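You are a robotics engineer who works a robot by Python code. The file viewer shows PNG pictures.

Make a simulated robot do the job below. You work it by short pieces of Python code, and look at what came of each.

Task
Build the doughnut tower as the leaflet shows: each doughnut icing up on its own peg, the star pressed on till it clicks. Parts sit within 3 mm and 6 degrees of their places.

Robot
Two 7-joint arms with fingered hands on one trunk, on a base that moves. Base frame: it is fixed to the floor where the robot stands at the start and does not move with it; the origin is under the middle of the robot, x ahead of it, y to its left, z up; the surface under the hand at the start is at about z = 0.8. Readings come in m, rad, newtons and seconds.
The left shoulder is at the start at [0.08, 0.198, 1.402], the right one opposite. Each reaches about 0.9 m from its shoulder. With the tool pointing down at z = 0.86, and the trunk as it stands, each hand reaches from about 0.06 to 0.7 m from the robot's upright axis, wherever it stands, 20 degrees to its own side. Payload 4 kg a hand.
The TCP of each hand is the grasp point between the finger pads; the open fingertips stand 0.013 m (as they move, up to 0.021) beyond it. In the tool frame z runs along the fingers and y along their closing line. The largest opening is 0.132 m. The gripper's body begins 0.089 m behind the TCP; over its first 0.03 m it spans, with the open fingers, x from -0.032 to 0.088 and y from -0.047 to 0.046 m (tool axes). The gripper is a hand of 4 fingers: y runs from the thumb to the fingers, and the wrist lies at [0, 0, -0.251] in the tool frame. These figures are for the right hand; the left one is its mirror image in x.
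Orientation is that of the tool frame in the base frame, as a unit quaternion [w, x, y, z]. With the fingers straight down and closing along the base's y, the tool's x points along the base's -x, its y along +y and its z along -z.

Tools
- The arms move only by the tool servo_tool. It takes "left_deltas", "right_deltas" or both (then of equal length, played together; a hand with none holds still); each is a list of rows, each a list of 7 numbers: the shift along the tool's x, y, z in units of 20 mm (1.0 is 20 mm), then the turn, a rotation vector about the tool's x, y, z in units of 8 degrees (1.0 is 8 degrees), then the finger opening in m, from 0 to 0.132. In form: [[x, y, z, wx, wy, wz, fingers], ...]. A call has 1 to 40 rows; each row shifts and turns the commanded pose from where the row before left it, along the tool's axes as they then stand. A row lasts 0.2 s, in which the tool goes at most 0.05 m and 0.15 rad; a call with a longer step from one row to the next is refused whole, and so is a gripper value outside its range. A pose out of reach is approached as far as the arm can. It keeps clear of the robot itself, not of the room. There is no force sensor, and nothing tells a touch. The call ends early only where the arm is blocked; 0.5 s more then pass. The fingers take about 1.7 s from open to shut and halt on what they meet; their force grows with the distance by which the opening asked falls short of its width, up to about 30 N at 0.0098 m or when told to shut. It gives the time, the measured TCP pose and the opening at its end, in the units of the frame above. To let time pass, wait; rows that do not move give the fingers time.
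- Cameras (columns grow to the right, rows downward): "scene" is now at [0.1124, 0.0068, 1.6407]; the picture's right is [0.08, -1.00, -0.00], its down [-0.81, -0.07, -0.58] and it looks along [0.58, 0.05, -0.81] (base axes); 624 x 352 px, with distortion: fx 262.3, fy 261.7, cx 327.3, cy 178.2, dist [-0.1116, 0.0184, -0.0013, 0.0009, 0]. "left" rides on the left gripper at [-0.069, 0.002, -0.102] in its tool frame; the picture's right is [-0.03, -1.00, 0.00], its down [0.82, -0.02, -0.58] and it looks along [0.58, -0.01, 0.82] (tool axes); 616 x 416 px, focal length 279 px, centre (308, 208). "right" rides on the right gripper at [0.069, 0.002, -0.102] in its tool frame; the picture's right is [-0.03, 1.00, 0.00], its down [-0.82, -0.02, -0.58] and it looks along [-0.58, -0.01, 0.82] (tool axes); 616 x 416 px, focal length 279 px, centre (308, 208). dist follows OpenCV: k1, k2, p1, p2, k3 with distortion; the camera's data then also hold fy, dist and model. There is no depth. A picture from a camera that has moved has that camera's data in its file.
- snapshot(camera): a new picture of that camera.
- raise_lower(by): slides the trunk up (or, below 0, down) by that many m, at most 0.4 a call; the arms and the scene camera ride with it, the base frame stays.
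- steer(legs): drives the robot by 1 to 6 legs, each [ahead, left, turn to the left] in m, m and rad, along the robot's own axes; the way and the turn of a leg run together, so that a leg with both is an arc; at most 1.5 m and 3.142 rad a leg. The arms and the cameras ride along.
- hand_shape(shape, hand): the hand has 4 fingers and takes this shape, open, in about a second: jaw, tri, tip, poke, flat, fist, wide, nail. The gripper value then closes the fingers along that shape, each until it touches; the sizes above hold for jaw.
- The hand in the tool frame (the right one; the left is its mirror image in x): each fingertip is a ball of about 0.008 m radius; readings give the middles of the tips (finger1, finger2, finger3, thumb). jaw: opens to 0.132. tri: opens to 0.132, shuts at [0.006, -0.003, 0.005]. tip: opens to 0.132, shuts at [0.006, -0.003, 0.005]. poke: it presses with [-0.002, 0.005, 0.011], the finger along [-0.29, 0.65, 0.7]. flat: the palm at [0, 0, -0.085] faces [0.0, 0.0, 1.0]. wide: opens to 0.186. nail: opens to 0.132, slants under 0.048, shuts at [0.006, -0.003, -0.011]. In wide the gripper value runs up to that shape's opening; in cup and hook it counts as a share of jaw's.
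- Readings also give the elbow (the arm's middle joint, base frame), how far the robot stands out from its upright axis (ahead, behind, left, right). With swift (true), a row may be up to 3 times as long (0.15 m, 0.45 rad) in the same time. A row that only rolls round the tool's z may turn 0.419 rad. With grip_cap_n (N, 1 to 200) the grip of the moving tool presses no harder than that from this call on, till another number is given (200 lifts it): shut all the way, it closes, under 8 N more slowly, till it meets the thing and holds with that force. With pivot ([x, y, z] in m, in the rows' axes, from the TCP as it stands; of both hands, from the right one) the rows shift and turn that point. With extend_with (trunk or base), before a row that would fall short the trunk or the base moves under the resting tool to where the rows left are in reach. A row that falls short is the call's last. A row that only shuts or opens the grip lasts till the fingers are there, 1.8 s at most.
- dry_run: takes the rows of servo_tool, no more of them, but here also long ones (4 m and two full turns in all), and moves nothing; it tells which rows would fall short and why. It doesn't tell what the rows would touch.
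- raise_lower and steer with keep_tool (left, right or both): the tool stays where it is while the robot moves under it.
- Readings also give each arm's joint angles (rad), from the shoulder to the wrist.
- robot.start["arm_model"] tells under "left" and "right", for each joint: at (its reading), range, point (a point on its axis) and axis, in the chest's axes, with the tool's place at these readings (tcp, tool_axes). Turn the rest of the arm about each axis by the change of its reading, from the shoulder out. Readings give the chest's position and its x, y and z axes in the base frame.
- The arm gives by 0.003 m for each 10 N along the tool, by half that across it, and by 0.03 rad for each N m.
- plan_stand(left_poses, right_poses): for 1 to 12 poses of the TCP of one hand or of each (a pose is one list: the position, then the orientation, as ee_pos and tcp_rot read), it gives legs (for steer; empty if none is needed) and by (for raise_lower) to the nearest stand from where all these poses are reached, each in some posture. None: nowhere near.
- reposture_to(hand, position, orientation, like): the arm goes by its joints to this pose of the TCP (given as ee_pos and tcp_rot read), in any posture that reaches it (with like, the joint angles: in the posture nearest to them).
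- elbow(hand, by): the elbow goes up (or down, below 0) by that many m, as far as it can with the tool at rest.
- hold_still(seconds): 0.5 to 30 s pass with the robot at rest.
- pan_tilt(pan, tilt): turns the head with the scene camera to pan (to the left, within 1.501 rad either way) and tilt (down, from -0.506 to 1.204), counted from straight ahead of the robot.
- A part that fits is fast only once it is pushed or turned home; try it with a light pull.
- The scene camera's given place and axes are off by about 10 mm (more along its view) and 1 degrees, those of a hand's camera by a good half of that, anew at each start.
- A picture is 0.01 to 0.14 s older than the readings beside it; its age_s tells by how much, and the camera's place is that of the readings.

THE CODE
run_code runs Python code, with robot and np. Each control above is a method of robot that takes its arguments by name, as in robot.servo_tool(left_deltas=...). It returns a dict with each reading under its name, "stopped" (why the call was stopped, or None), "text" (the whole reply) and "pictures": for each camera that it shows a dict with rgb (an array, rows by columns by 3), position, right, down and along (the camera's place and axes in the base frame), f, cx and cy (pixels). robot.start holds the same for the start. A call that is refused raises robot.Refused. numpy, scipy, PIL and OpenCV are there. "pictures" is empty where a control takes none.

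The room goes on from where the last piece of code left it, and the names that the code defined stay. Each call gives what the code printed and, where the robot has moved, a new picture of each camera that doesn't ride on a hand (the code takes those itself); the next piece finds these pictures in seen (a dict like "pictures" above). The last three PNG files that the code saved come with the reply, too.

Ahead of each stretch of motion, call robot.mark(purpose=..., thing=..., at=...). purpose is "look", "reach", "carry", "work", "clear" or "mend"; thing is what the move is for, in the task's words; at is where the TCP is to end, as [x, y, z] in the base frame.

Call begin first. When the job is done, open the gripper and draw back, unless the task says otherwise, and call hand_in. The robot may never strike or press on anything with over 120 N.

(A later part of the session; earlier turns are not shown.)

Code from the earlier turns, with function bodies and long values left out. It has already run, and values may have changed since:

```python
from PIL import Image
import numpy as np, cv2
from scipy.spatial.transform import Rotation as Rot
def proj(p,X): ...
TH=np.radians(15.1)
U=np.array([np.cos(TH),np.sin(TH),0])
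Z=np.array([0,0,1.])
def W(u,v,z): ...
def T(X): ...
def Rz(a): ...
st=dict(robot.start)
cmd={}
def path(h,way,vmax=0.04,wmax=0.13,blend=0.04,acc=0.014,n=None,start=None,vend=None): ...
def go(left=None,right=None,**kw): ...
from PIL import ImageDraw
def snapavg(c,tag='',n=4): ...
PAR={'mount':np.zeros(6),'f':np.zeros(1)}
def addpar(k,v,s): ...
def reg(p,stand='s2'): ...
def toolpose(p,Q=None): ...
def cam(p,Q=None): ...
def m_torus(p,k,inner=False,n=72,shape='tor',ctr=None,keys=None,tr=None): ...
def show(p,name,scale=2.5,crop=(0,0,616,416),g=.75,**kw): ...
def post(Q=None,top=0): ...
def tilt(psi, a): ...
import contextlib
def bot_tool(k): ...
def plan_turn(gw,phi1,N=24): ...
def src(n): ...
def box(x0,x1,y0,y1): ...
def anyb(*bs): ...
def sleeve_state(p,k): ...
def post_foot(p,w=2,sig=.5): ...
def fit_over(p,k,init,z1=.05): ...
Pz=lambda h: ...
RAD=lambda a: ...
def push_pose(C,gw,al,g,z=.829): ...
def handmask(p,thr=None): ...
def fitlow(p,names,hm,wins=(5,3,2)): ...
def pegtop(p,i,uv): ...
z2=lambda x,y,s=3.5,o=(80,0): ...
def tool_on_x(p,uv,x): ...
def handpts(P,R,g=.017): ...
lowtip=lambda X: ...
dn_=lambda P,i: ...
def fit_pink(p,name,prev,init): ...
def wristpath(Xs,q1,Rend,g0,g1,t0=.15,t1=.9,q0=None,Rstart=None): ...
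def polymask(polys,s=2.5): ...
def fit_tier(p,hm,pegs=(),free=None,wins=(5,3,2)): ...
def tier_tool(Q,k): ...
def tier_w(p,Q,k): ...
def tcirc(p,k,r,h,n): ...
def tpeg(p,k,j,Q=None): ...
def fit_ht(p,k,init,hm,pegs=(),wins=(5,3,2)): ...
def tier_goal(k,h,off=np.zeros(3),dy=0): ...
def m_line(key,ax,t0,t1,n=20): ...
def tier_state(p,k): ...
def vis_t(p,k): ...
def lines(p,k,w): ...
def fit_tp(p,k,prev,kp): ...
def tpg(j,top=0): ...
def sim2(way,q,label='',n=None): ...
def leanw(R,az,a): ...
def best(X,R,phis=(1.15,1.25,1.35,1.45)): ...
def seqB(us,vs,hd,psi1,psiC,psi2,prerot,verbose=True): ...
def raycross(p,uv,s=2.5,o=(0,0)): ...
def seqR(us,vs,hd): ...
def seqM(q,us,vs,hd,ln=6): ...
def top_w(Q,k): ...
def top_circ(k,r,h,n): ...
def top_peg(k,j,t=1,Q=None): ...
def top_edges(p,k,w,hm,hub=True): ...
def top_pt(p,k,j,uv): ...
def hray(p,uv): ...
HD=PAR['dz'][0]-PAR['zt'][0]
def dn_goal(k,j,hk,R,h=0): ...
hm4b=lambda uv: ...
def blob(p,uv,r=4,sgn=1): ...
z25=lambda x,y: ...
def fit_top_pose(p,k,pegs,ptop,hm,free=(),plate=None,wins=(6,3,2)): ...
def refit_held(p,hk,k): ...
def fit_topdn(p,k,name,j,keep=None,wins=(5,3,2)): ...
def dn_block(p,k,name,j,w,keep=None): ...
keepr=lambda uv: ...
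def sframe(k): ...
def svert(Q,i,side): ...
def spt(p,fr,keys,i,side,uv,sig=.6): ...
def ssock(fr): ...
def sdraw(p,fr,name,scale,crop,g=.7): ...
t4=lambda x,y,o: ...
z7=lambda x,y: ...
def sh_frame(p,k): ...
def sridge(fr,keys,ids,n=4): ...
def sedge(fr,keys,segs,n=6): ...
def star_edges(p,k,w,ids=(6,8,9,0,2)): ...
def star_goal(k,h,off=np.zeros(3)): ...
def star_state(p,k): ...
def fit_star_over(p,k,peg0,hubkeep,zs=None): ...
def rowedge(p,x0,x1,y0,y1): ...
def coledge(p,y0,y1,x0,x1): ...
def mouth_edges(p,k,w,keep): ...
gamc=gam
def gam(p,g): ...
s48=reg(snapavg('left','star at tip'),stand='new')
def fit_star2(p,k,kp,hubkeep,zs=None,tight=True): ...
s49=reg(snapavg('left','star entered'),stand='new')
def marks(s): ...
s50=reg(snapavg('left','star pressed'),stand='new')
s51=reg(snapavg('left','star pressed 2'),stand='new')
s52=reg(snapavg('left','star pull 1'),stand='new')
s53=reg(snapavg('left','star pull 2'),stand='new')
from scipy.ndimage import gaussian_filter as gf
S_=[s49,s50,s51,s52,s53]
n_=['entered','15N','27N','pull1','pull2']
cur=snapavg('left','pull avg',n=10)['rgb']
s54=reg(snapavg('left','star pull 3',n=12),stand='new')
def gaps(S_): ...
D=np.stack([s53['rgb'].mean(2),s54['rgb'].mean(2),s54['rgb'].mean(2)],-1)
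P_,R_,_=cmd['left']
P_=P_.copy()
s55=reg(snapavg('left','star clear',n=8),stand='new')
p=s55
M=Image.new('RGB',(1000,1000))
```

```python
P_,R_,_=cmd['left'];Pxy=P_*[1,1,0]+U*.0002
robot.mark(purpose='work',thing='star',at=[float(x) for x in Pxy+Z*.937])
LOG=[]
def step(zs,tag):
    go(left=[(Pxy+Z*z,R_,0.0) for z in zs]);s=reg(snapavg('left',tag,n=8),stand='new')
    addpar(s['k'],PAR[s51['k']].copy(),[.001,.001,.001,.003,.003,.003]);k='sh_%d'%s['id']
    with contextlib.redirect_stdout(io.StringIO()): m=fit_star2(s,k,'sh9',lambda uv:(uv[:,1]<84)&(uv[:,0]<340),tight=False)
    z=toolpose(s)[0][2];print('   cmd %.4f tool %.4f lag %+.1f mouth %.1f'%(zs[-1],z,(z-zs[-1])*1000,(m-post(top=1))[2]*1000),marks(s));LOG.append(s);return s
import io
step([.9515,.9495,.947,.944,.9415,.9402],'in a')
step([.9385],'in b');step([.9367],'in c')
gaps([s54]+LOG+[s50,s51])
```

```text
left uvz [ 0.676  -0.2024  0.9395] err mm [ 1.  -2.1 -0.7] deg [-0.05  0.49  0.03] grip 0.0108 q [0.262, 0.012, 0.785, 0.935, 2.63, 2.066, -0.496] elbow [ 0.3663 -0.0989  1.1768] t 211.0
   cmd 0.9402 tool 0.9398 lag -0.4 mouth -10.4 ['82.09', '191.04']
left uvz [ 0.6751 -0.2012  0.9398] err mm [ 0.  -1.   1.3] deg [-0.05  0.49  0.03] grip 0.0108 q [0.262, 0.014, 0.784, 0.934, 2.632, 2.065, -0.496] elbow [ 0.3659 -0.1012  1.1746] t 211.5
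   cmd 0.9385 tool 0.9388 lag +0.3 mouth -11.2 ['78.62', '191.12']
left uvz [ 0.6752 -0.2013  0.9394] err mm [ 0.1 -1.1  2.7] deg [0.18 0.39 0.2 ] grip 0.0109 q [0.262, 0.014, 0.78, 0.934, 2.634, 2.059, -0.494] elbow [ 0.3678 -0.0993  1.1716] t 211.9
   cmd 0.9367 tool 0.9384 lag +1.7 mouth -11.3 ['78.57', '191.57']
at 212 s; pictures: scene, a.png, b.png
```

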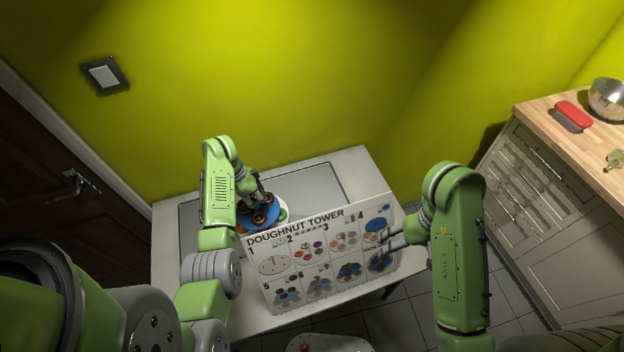

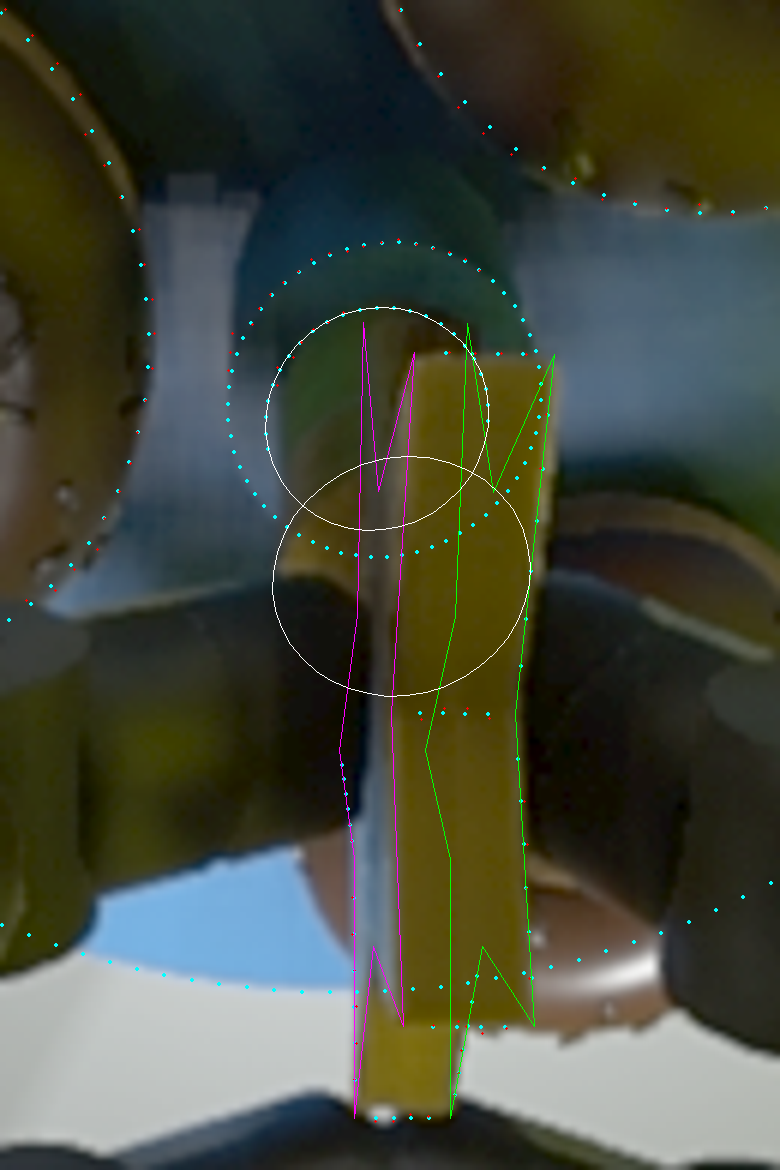

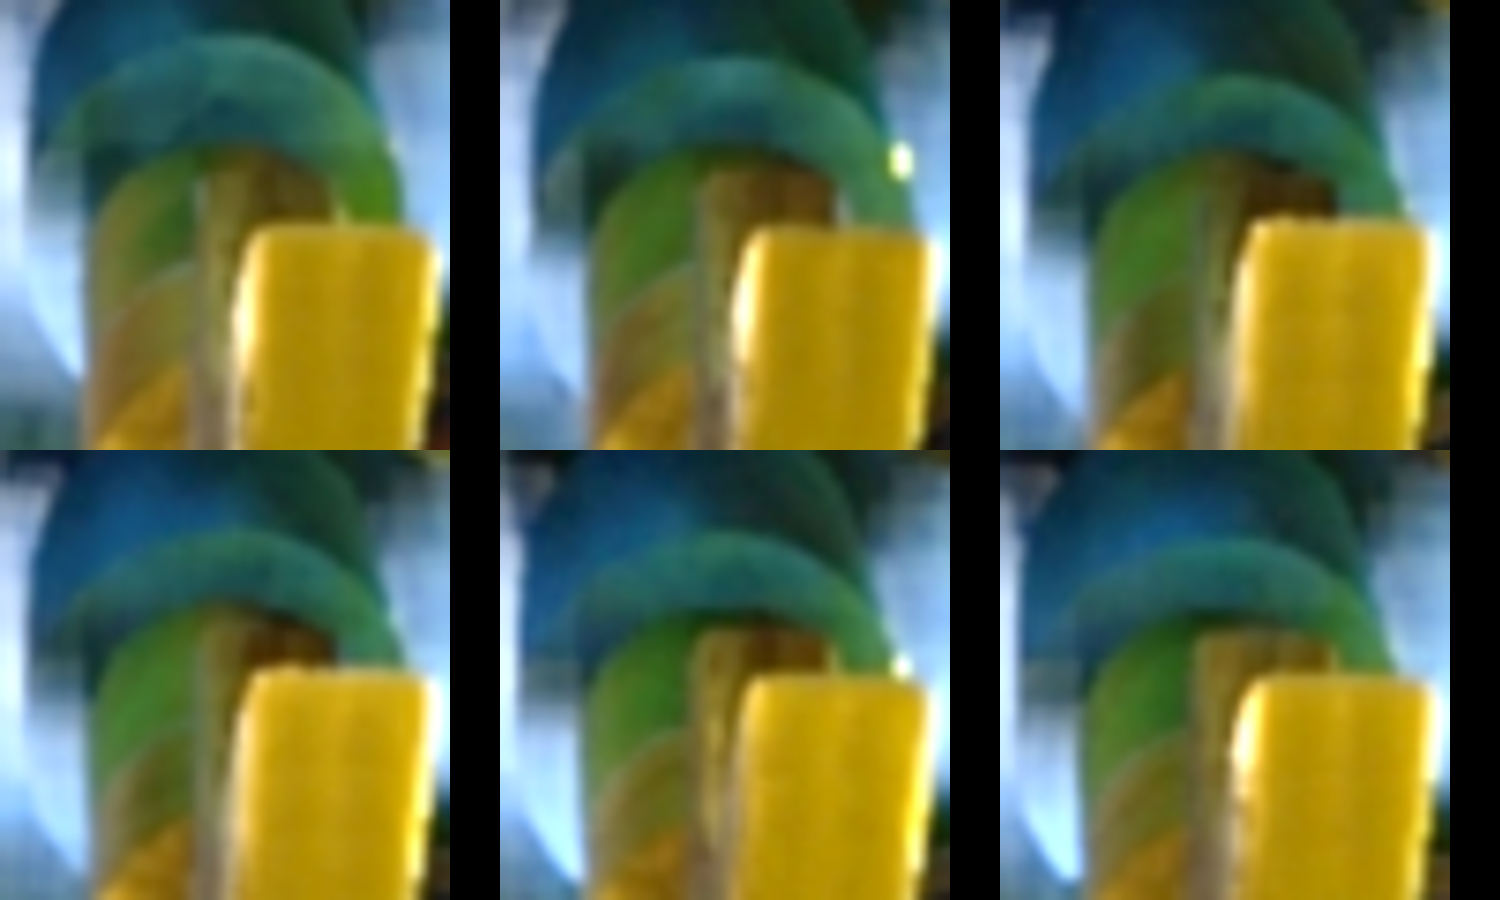

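```python
step([.934,.931,.928,.9255],'in d')
print(st['left_fingertips']);gaps([s54]+LOG+[s51])
```

```text
left uvz [ 0.6749 -0.2007  0.9377] err mm [-0.2 -0.5 12.2] deg [ 0.69 -0.09  0.16] grip 0.0113 q [0.257, 0.028, 0.764, 0.927, 2.635, 2.039, -0.48] elbow [ 0.3716 -0.1005  1.1737] t 213.0
   cmd 0.9255 tool 0.9371 lag +11.6 mouth -11.5 ['79.63', '193.50']
[[-0.0178, 0.0075, 0.0015], [0.0177, 0.0052, 0.0007], [0.0183, -0.0044, 0.0008], [-0.0181, -0.0084, 0.002]]
at 213 s; pictures: scene, a.png, b.png
```

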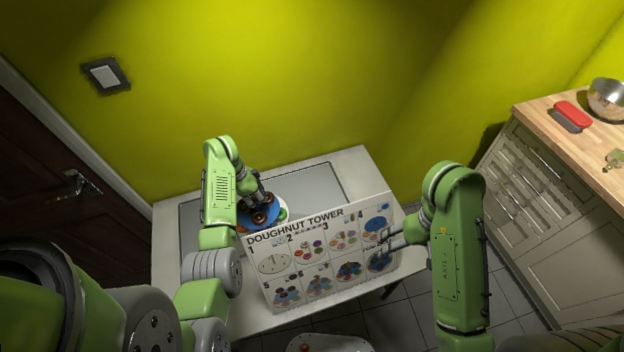

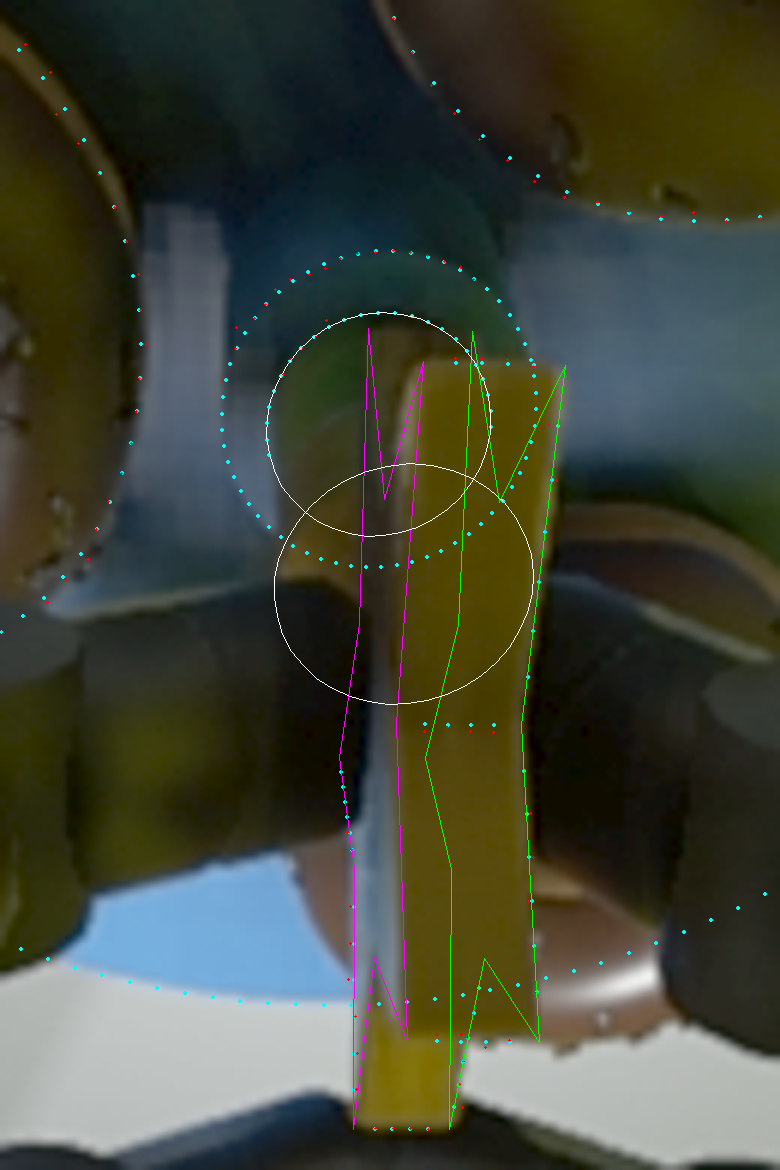

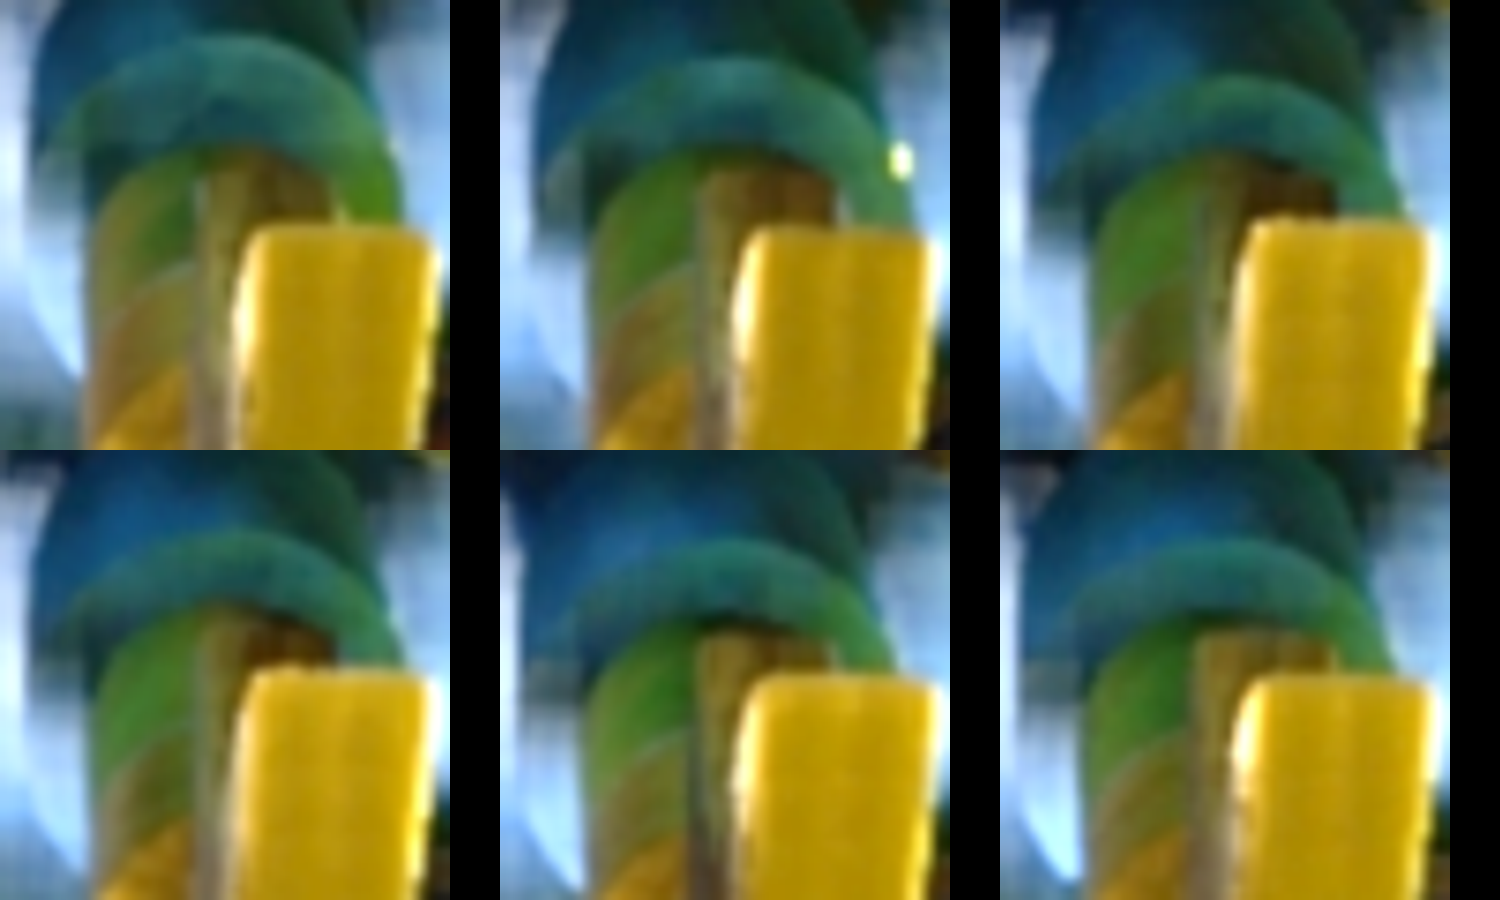

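```python
robot.mark(purpose='work',thing='star: ease off and check with a light pull',at=list(Pxy+Z*0.941))
sA=step([0.929,0.933,0.9365,0.9388],'ease')
gaps(LOG[-6:])
```

```text
left uvz [ 0.6768 -0.201   0.9378] err mm [ 1.7 -0.8 -1. ] deg [0.27 0.44 0.04] grip 0.0109 q [0.26, 0.016, 0.78, 0.934, 2.63, 2.063, -0.494] elbow [ 0.3672 -0.0988  1.1713] t 214.3
   cmd 0.9388 tool 0.9382 lag -0.6 mouth -11.4 ['78.73', '191.85']
at 214 s; pictures: scene, a.png, b.png
```

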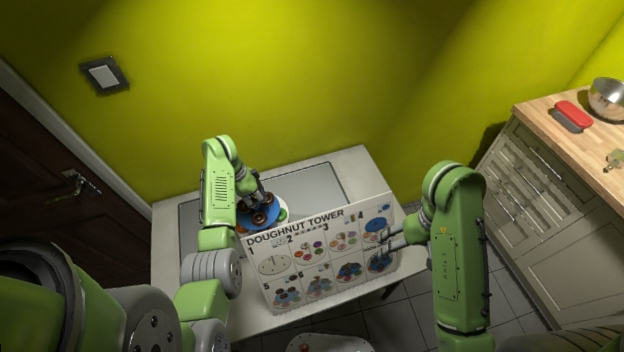

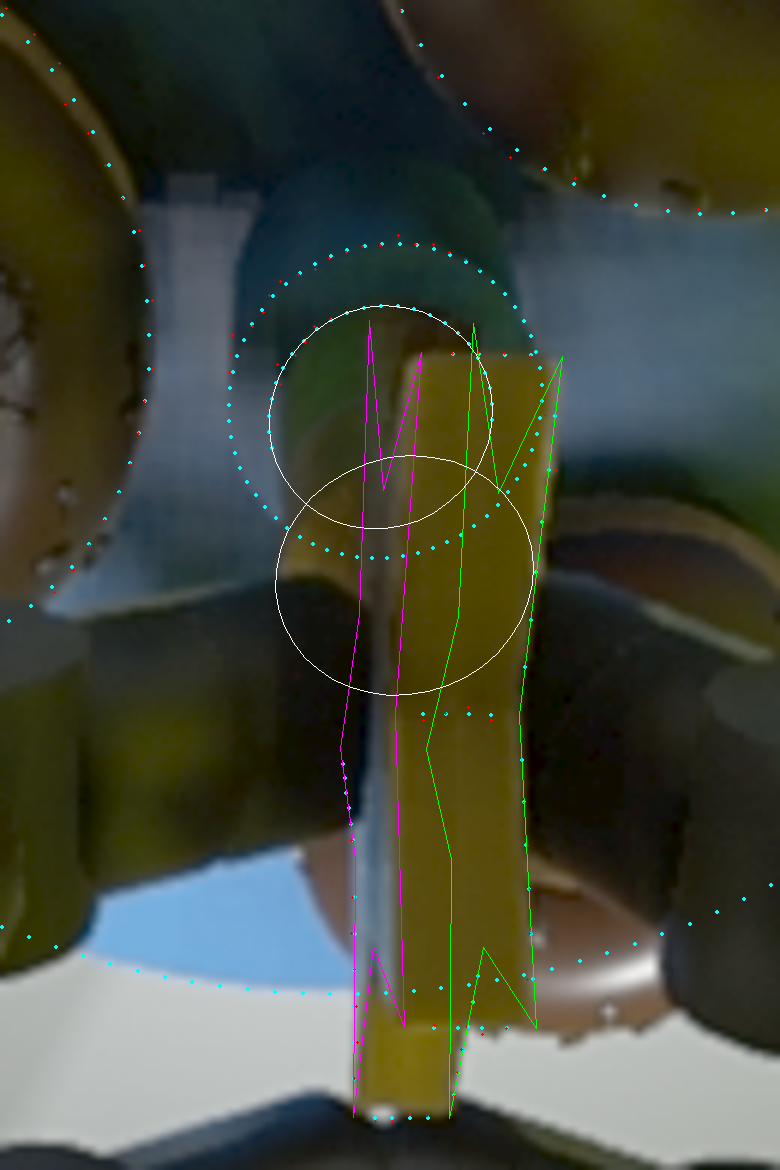

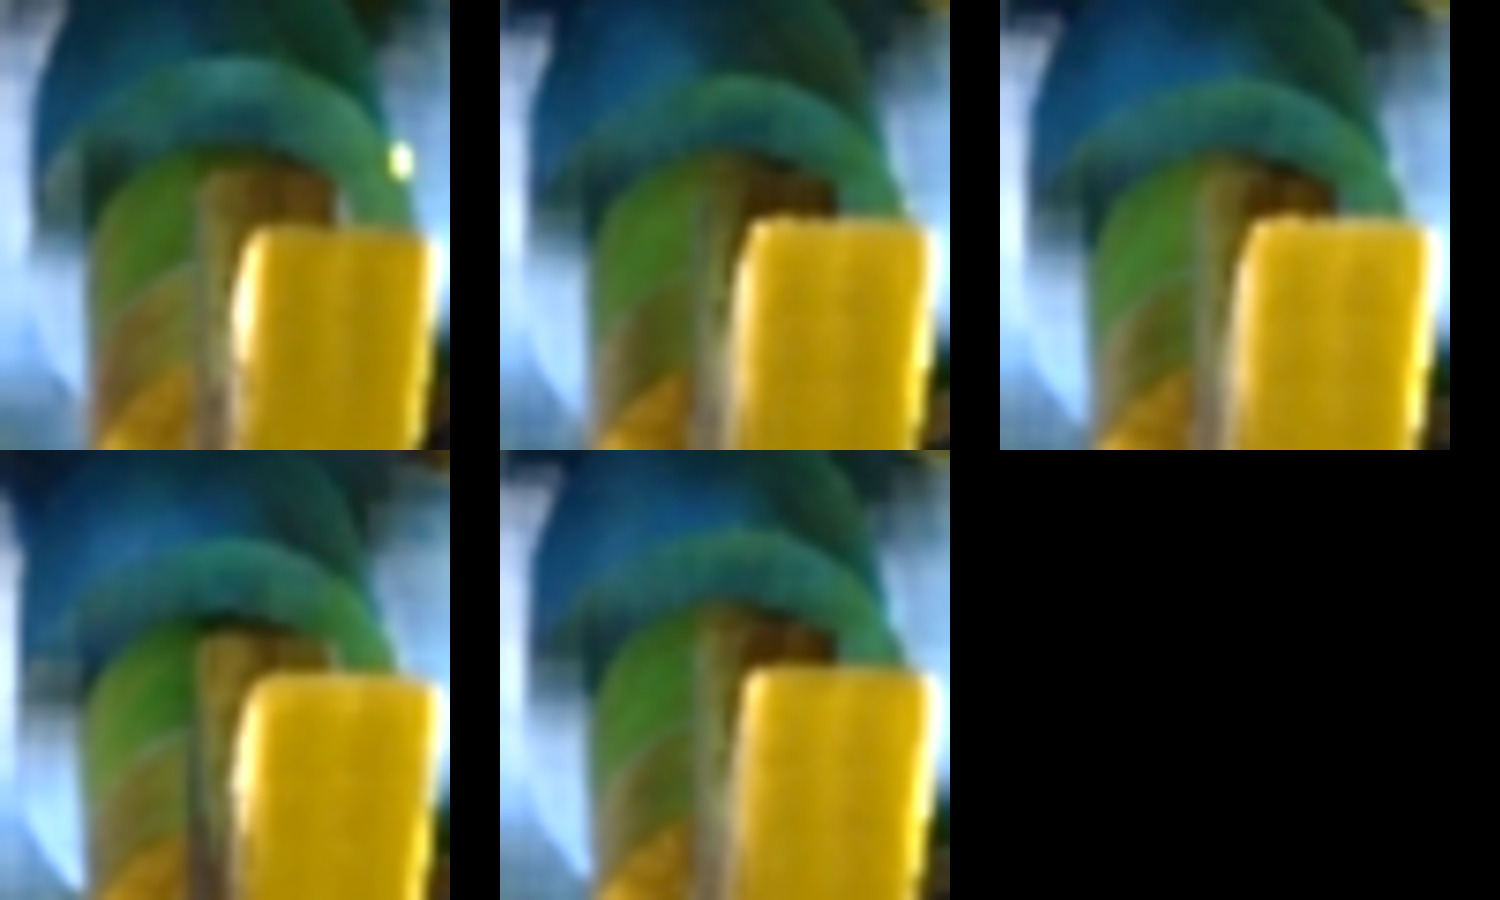

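```python
sB=step([0.9396,0.9403],'pull2')
gaps([sA,sB])
```

```text
left uvz [ 0.6764 -0.2016  0.9389] err mm [ 1.4 -1.3 -1.4] deg [-0.05  0.5   0.19] grip 0.0105 q [0.262, 0.012, 0.784, 0.937, 2.632, 2.068, -0.497] elbow [ 0.3662 -0.1023  1.1691] t 215.0
   cmd 0.9403 tool 0.9387 lag -1.6 mouth -11.1 ['78.42', '191.41']
at 215 s; pictures: scene, a.png, b.png
```

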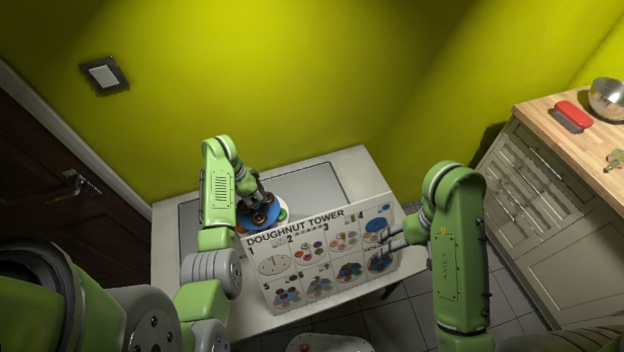

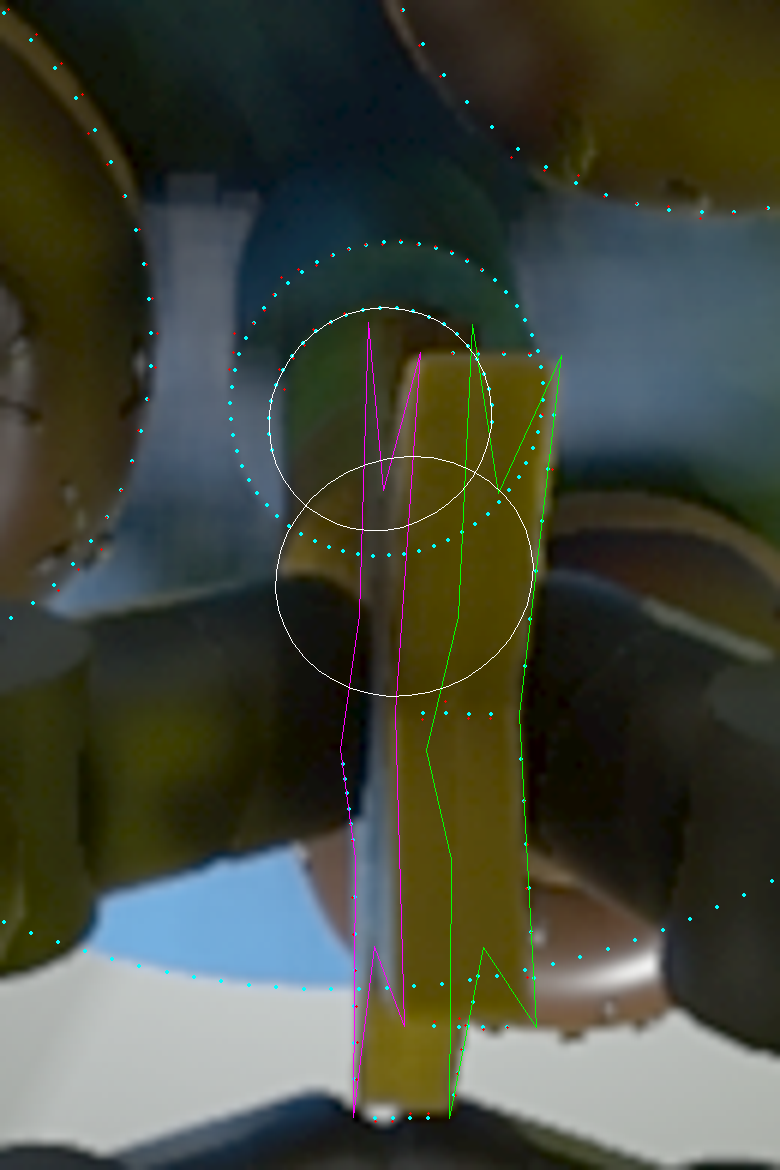

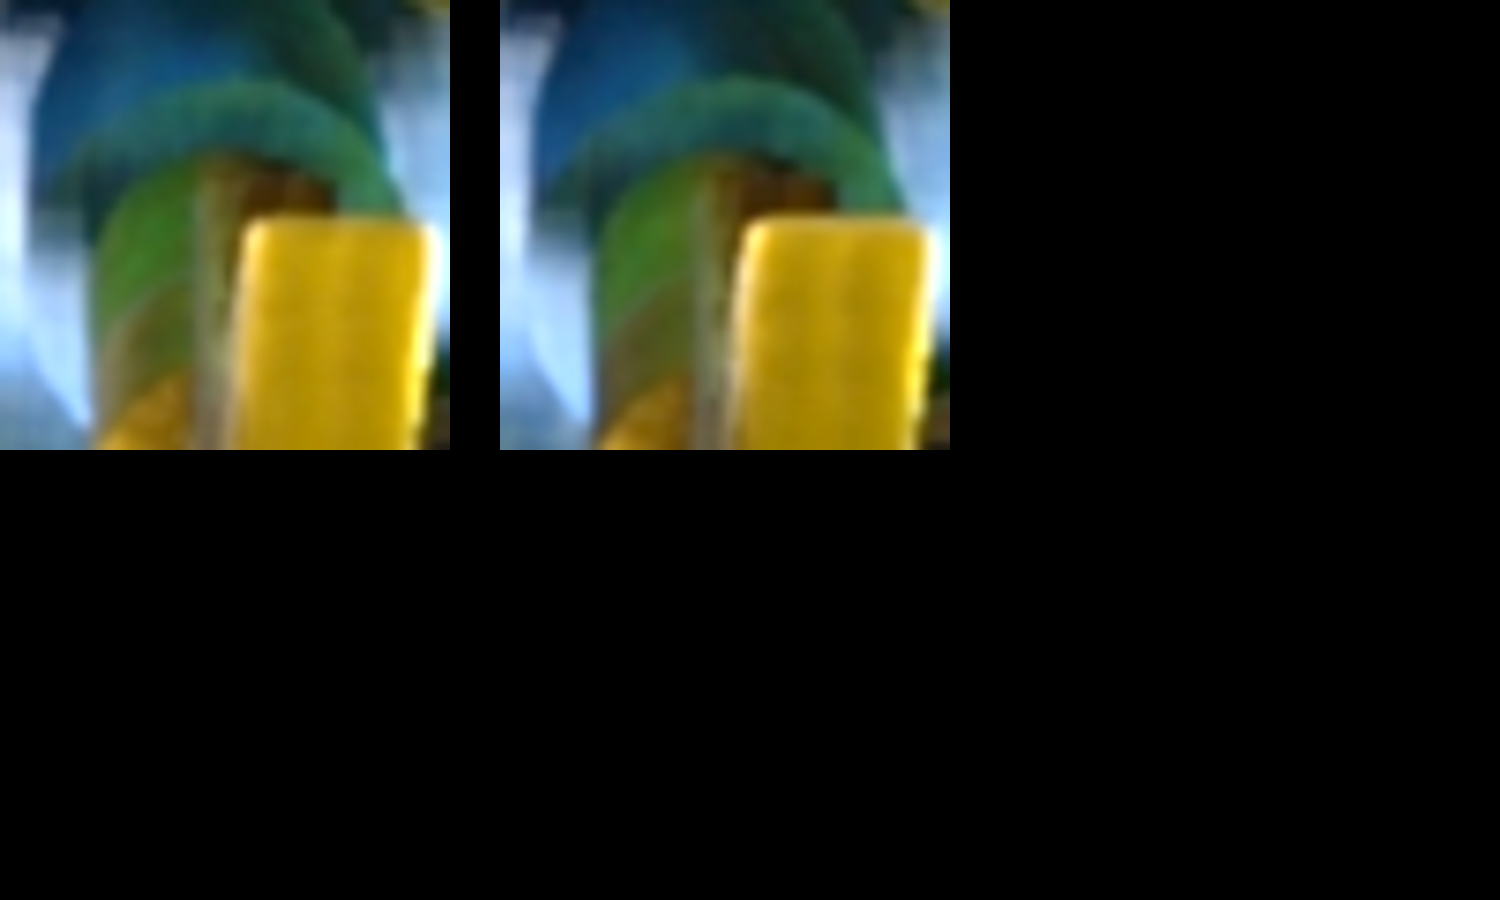

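```python
P0=np.array(st['left_ee_pos']);P0[2]=0.9385
way=[(P0+Z*0.065,R_,0.07),(W(0.665,-0.10,1.06),tilt(89.5,4),0.11)]
sim2([(P0,R_,0.04)]+way,np.array(st['left_joint angles']),'ret')
way2=[(P0+Z*0.065,R_,0.07),(W(0.665,-0.09,1.05),tilt(89.5,8),0.11)]
sim2([(P0,R_,0.04)]+way2,np.array(st['left_joint angles']),'ret2')
way3=[(P0+Z*0.065,R_,0.07),(W(0.665,-0.08,1.05),tilt(89.5,0),0.11)]
sim2([(P0,R_,0.04)]+way3,np.array(st['left_joint angles']),'ret3')
```

```text
ret 7 end [ 0.42 -0.13  1.28  0.81  2.19  2.56 -0.99] err 0.0 leaf 0.055 self [0.059 0.189 0.107] q5 2.19 2.61 q6 2.09 2.56 q7 -0.99 -0.51
ret2 7 end [ 0.48 -0.12  1.23  0.84  2.28  2.53 -1.01] err 0.0 leaf 0.056 self [0.061 0.188 0.108] q5 2.28 2.61 q6 2.1 2.53 q7 -1.01 -0.51
ret3 8 end [ 0.42 -0.14  1.26  0.81  2.14  2.52 -0.99] err 0.0 leaf 0.055 self [0.058 0.188 0.106] q5 2.14 2.62 q6 2.09 2.52 q7 -0.99 -0.51
at 215 s; pictures: none, as the robot has not moved
```

```python
END=W(0.665,-0.10,1.06)
robot.mark(purpose='clear',thing='star',at=list(END))
P0=np.array(st['left_ee_pos']);P0[2]=0.9383
pre=[(P0,R_,0.0),(P0,R_,0.025),(P0,R_,0.04)]
P=pre+path('left',[(P0+Z*0.065,R_,0.07),(END,tilt(89.5,4),0.11)],start=(P0,R_,0.04),vmax=.03,acc=.008,vend=.012,blend=.025)
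print(len(P),[T(p[0]).round(3).tolist() for p in P])
r=go(left=P);print(r['stopped'])
sF=reg(snapavg('left','final',n=8),stand='new')
Image.fromarray(sF['rgb']).resize((1540,1040),Image.BICUBIC).save('a.png')
```

```text
12 [[0.676, -0.202, 0.938], [0.676, -0.202, 0.938], [0.676, -0.202, 0.938], [0.676, -0.202, 0.945], [0.676, -0.202, 0.96], [0.676, -0.202, 0.981], [0.676, -0.194, 1.003], [0.673, -0.174, 1.018], [0.671, -0.151, 1.031], [0.668, -0.128, 1.044], [0.666, -0.109, 1.055], [0.665, -0.1, 1.06]]
left uvz [ 0.6658 -0.1007  1.0594] err mm [ 0.8 -0.7 -0.6] deg [-0.04  0.37  0.43] grip 0.1032 q [0.415, -0.119, 1.264, 0.813, 2.183, 2.564, -0.99] elbow [ 0.3673 -0.0784  1.2298] t 219.0
None
at 219 s; pictures: scene, a.png
```

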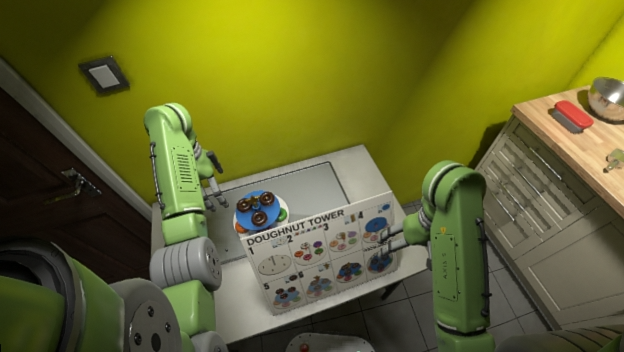

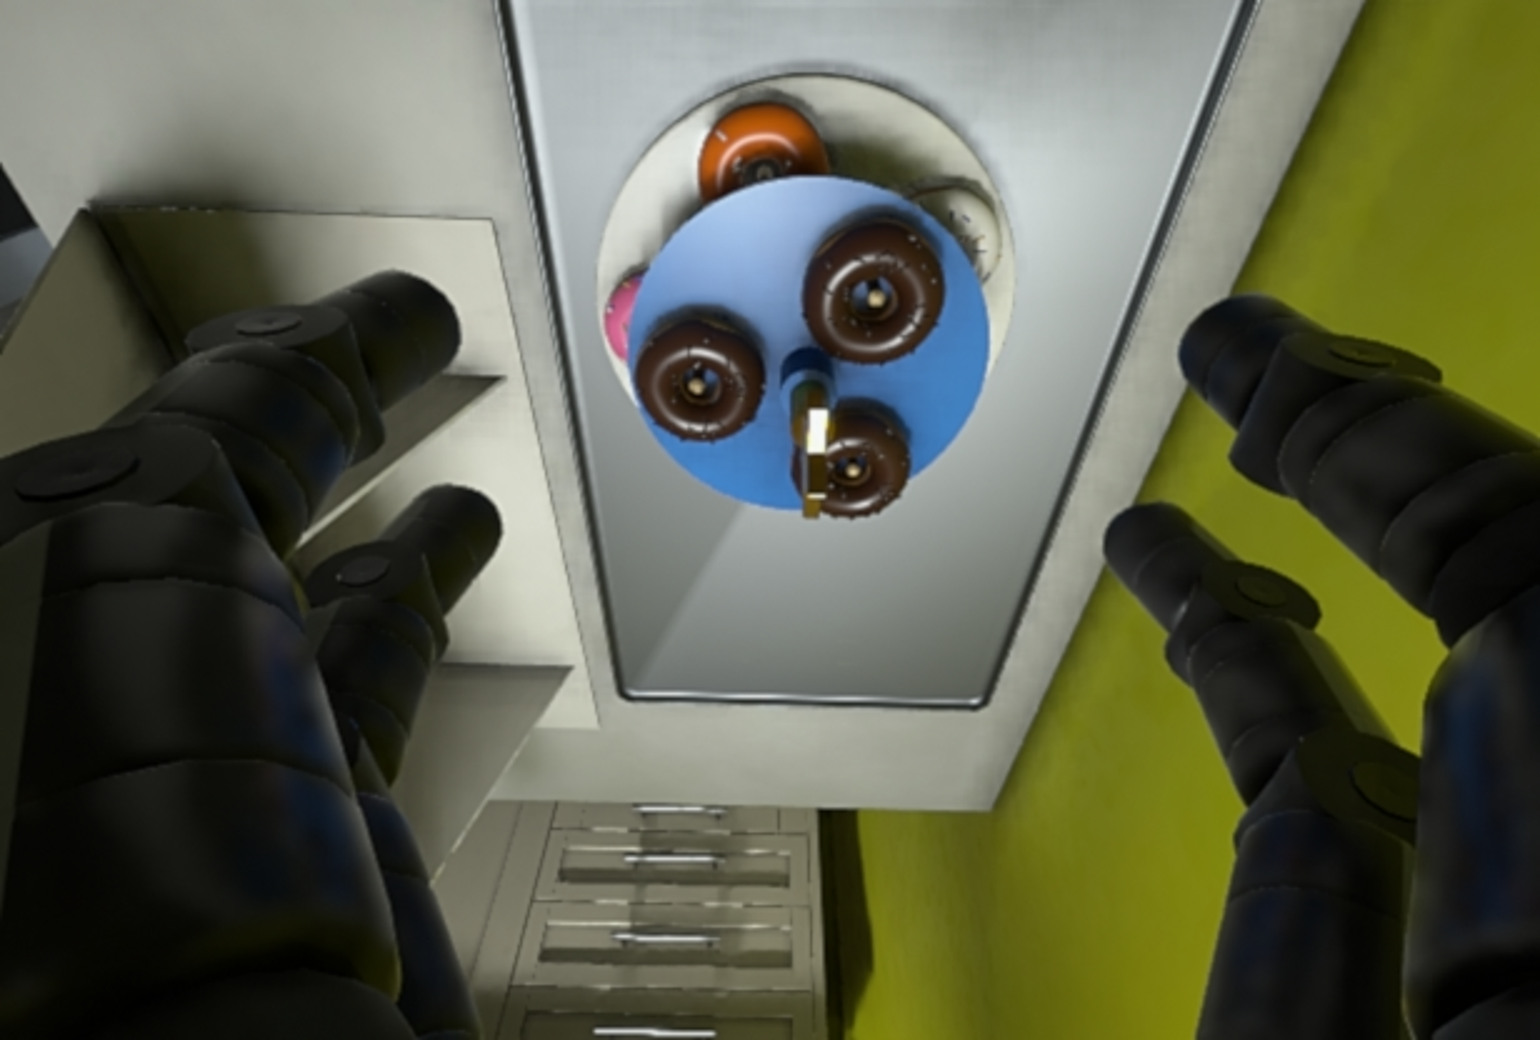

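```python
print([k for k in PAR if not k.startswith('shot')])
print(PAR['sgeo'],PAR['blu'],PAR['base'],PAR['tope'])
Image.fromarray(sF['rgb'][20:220,230:420]).resize((1140,1200),Image.BICUBIC).save('a.png')
```

```text
['mount', 'f', 'tableFR', 'tableNR', 'footFL', 'footFR', 'gus1', 'gus2', 'ptop', 'purple', 'pink', 'brown1', 'brown3', 'green', 'orange', 'brown2', 'white', 'tor', 'tipr', 'dz', 'base', 'torh', 'h_white', 'dzb', 'white2', 'brown2b', 'h_purple', 'purple2', 'h_pink', 'h_pink2', 'pink2', 'green_n', 'h_green', 'h_green2', 'green2', 'orange_n', 'h_orange', 'h_orange2', 'orange2', 'slv', 'zt', 'blu', 'hs0', 'hs0r', 'hs', 'hsr', 'c4', 'c5', 'c6', 'ly', 'sl', 'k11', 'k12', 'k13', 'pink3', 'k14', 'k15', 'k16', 'white4', 'green4', 'pink4', 'orange4', 'sl2', 'pink5', 'pink6', 'pink7', 'white5', 'purple5', 'pink8', 'green5', 'orange5', 't24', 't25', 't26', 'Lfar', 'Lnear', 'Lleft', 'Tleft', 'Tnear', 'Ffar', 't27', 't28', 'top', 'brown1_n', 'h_brown1', 'h_brown1b', 'topb', 'o_b1', 'brown2b_n', 'h_brown2b', 'topc', 'h_brown2c', 'h_brown2d', 'o_b2', 'brown3_n', 'h_brown3', 'topd', 'h_brown3b', 'o_b2b', 'o_b1b', 'tope', 'o_b3', 'o_b2c', 'o_b1c', 'sgeo', 'sw', 'sw2', 'sh0', 'sh1', 'sh2', 'sh3', 'sh4', 'sh5', 'ring', 'sh6', 'sh7', 'sh8', 'sh9', 'shx', 'sh10', 'sh_100', 'sh_101', 'sh_102', 'sh_103', 'sh_104', 'sh_105']
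[0.0252 0.0128 0.0062 0.0083 0.0409 0.017 ] [0.7414 0.0204 0.0043 0.0791 0.0225 0.0119 0.0044 0.0469 3.5702 0.0171] [ 0.6755 -0.1818  0.8141  0.1035  0.07    3.1328  0.0175  0.003   0.0928  0.0039] [-0.0003  0.      0.8694 -0.0051 -0.0086  3.1304]
at 219 s; pictures: a.png
```

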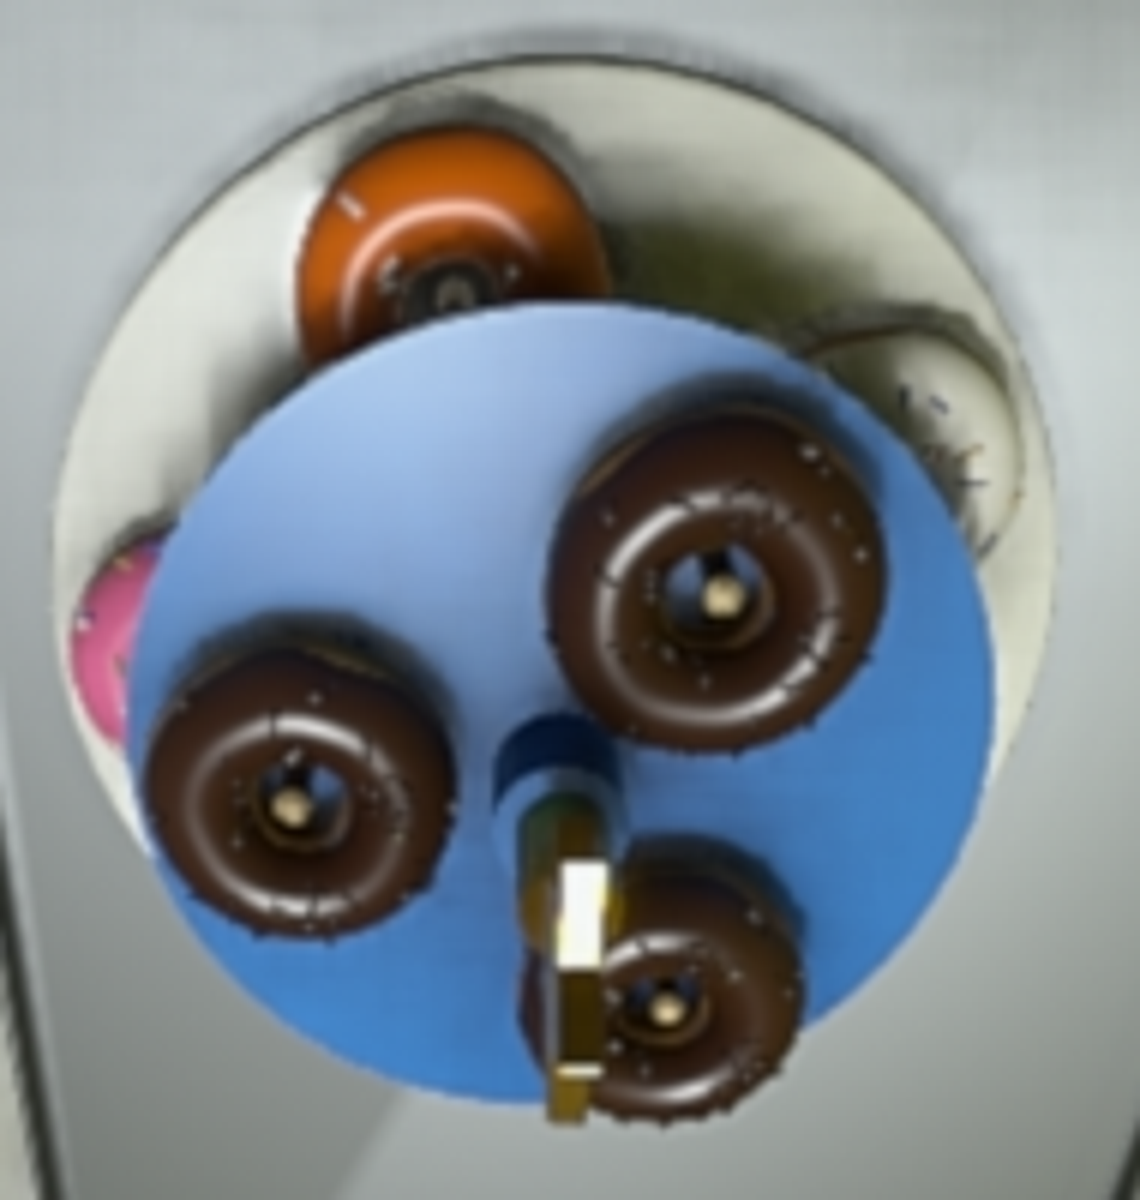

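```python
p=sF
px=lambda x,y:(230+x/6-.5,20+y/6-.5)
cands=[px(291,806),px(724,596),px(667,1010)]
pg=[]
for j in range(3):
    uv=proj(cam(p),top_peg('tope',j))[0];i=int(np.argmin([np.linalg.norm(uv-c) for c in cands]));print(j,uv,cands[i]);pg.append((j,cands[i]))
hm=lambda uv:~((uv[:,1]>170)&(uv[:,0]>312)&(uv[:,0]<368))
fit_top_pose(p,'tope',pg,None,hm,plate=lambda uv:uv[:,1]<135)
for j in range(3): fit_topdn(p,'tope','fin%d'%j,j)
show(p,'a.png',6,(230,20,420,220))
```

```text
0 [277.7631 152.7351] (278.0, 153.83333333333334)
1 [340.1467 187.1157] (340.6666666666667, 187.83333333333334)
2 [349.5157 117.9115] (350.1666666666667, 118.83333333333333)
shot106 [-0.8  0.8  0.8  0.2 -0.1 -0.2] +- [0.4 0.3 0.3 1.3 1.4 2.7]
{(106, 'tpeg0'): (1, 0.5), (106, 'tpeg1'): (1, 0.3), (106, 'tpeg2'): (1, 0.28), (106, 'toprim'): (128, 0.2), (106, 'plate'): (92, 0.36)}
fin0 offset mm [ 1.  -0.7]
fin1 offset mm [-0.5 -0.3]
fin2 offset mm [-0.9 -1.2]
at 219 s; pictures: a.png
```

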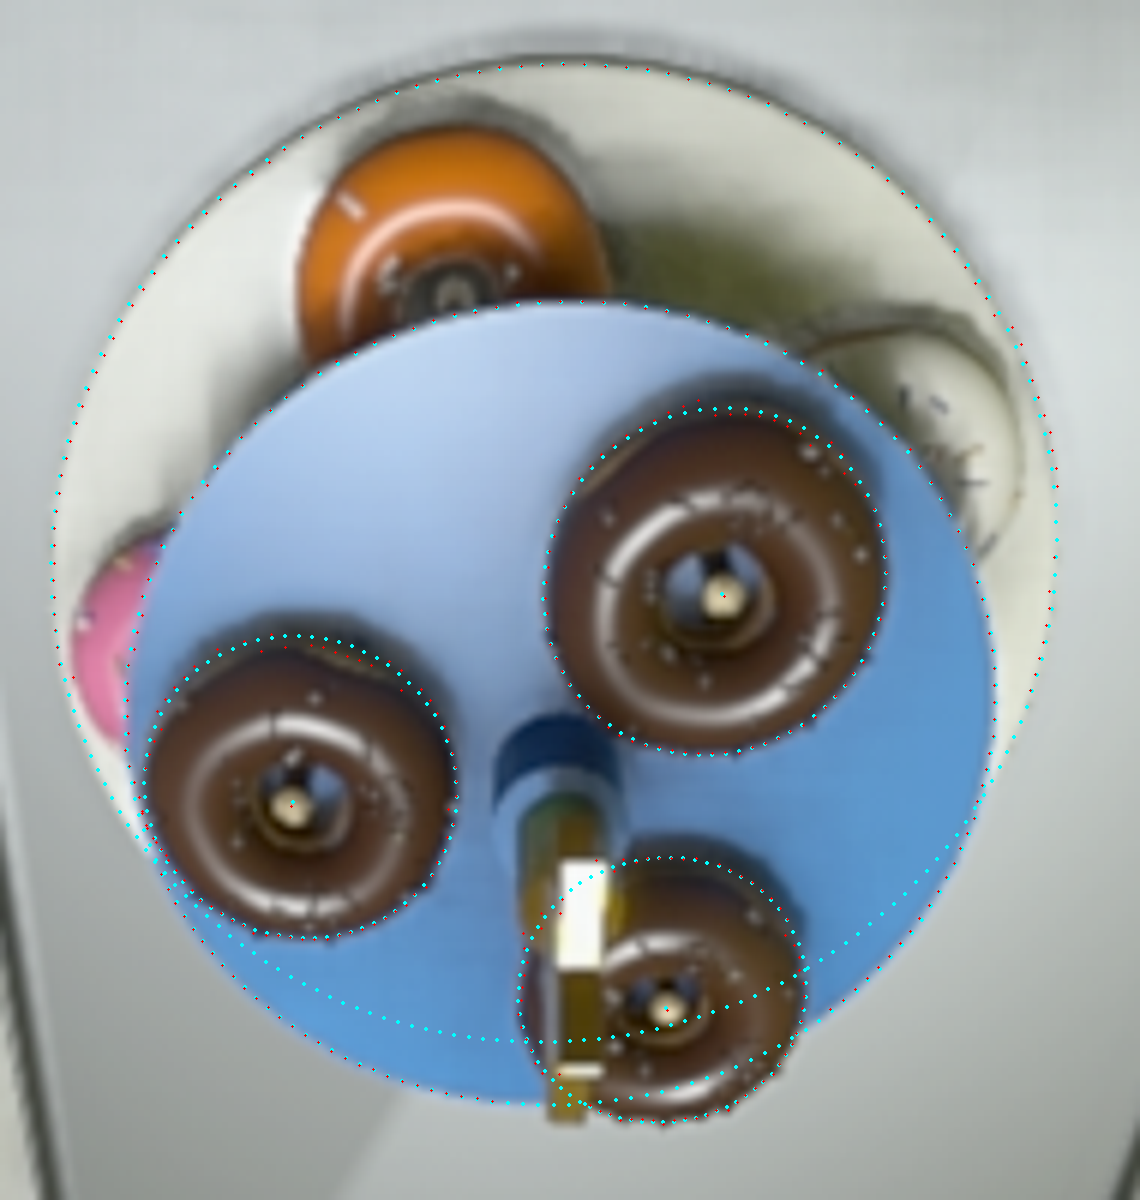

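```python
o0,R0=sh_frame(sA,'sh_%d'%sA['id'])(PAR);print(T(o0),T(R0[:,0]),T(R0[:,1]),T(R0[:,2]))
Rn=Rz(TH+PAR['base'][5]-np.pi);on=post(top=1)+Z*(PAR['sgeo'][4]-.0113)
print(T(on),T(Rn[:,0]),T(Rn[:,1]))
im=sdraw(p,lambda Q:(on,Rn),'a.png',12,(295,130,355,215),g=.7)
for k in ('pink8','white5','purple5','green5','orange5'): print(k,PAR[k])
# lower doughnuts
b=PAR['base'];im=Image.fromarray(p['rgb'][20:220,230:420]).resize((1140,1200),Image.BICUBIC);d=ImageDraw.Draw(im)
for j in range(5):
    a=b[5]+j*2*np.pi/5;c0=W(b[0]+b[4]*np.cos(a),b[1]+b[4]*np.sin(a),b[2]+HD)
    ks,f,N=m_torus(p,'x',ctr=lambda Q:c0,keys=['base'])
    for uv in proj(cam(p),f(PAR)): x,y=(uv[0]+.5-230)*6,(uv[1]+.5-20)*6;d.ellipse([x-2,y-2,x+2,y+2],fill='lime')
im.save('b.png')
```

```text
[ 0.6745 -0.1808  0.9364] [ 1.      0.0012 -0.004 ] [-0.0013  1.     -0.0052] [0.004  0.0052 1.    ]
[ 0.6755 -0.1818  0.9365] [ 1.     -0.0088  0.    ] [0.0088 1.     0.    ]
pink8 [ 0.606  -0.1814]
white5 [ 0.7328 -0.1415]
purple5 [ 0.7326 -0.2225]
green5 [ 0.6525 -0.2478]
orange5 [ 0.6533 -0.1135]
at 219 s; pictures: a.png, b.png
```

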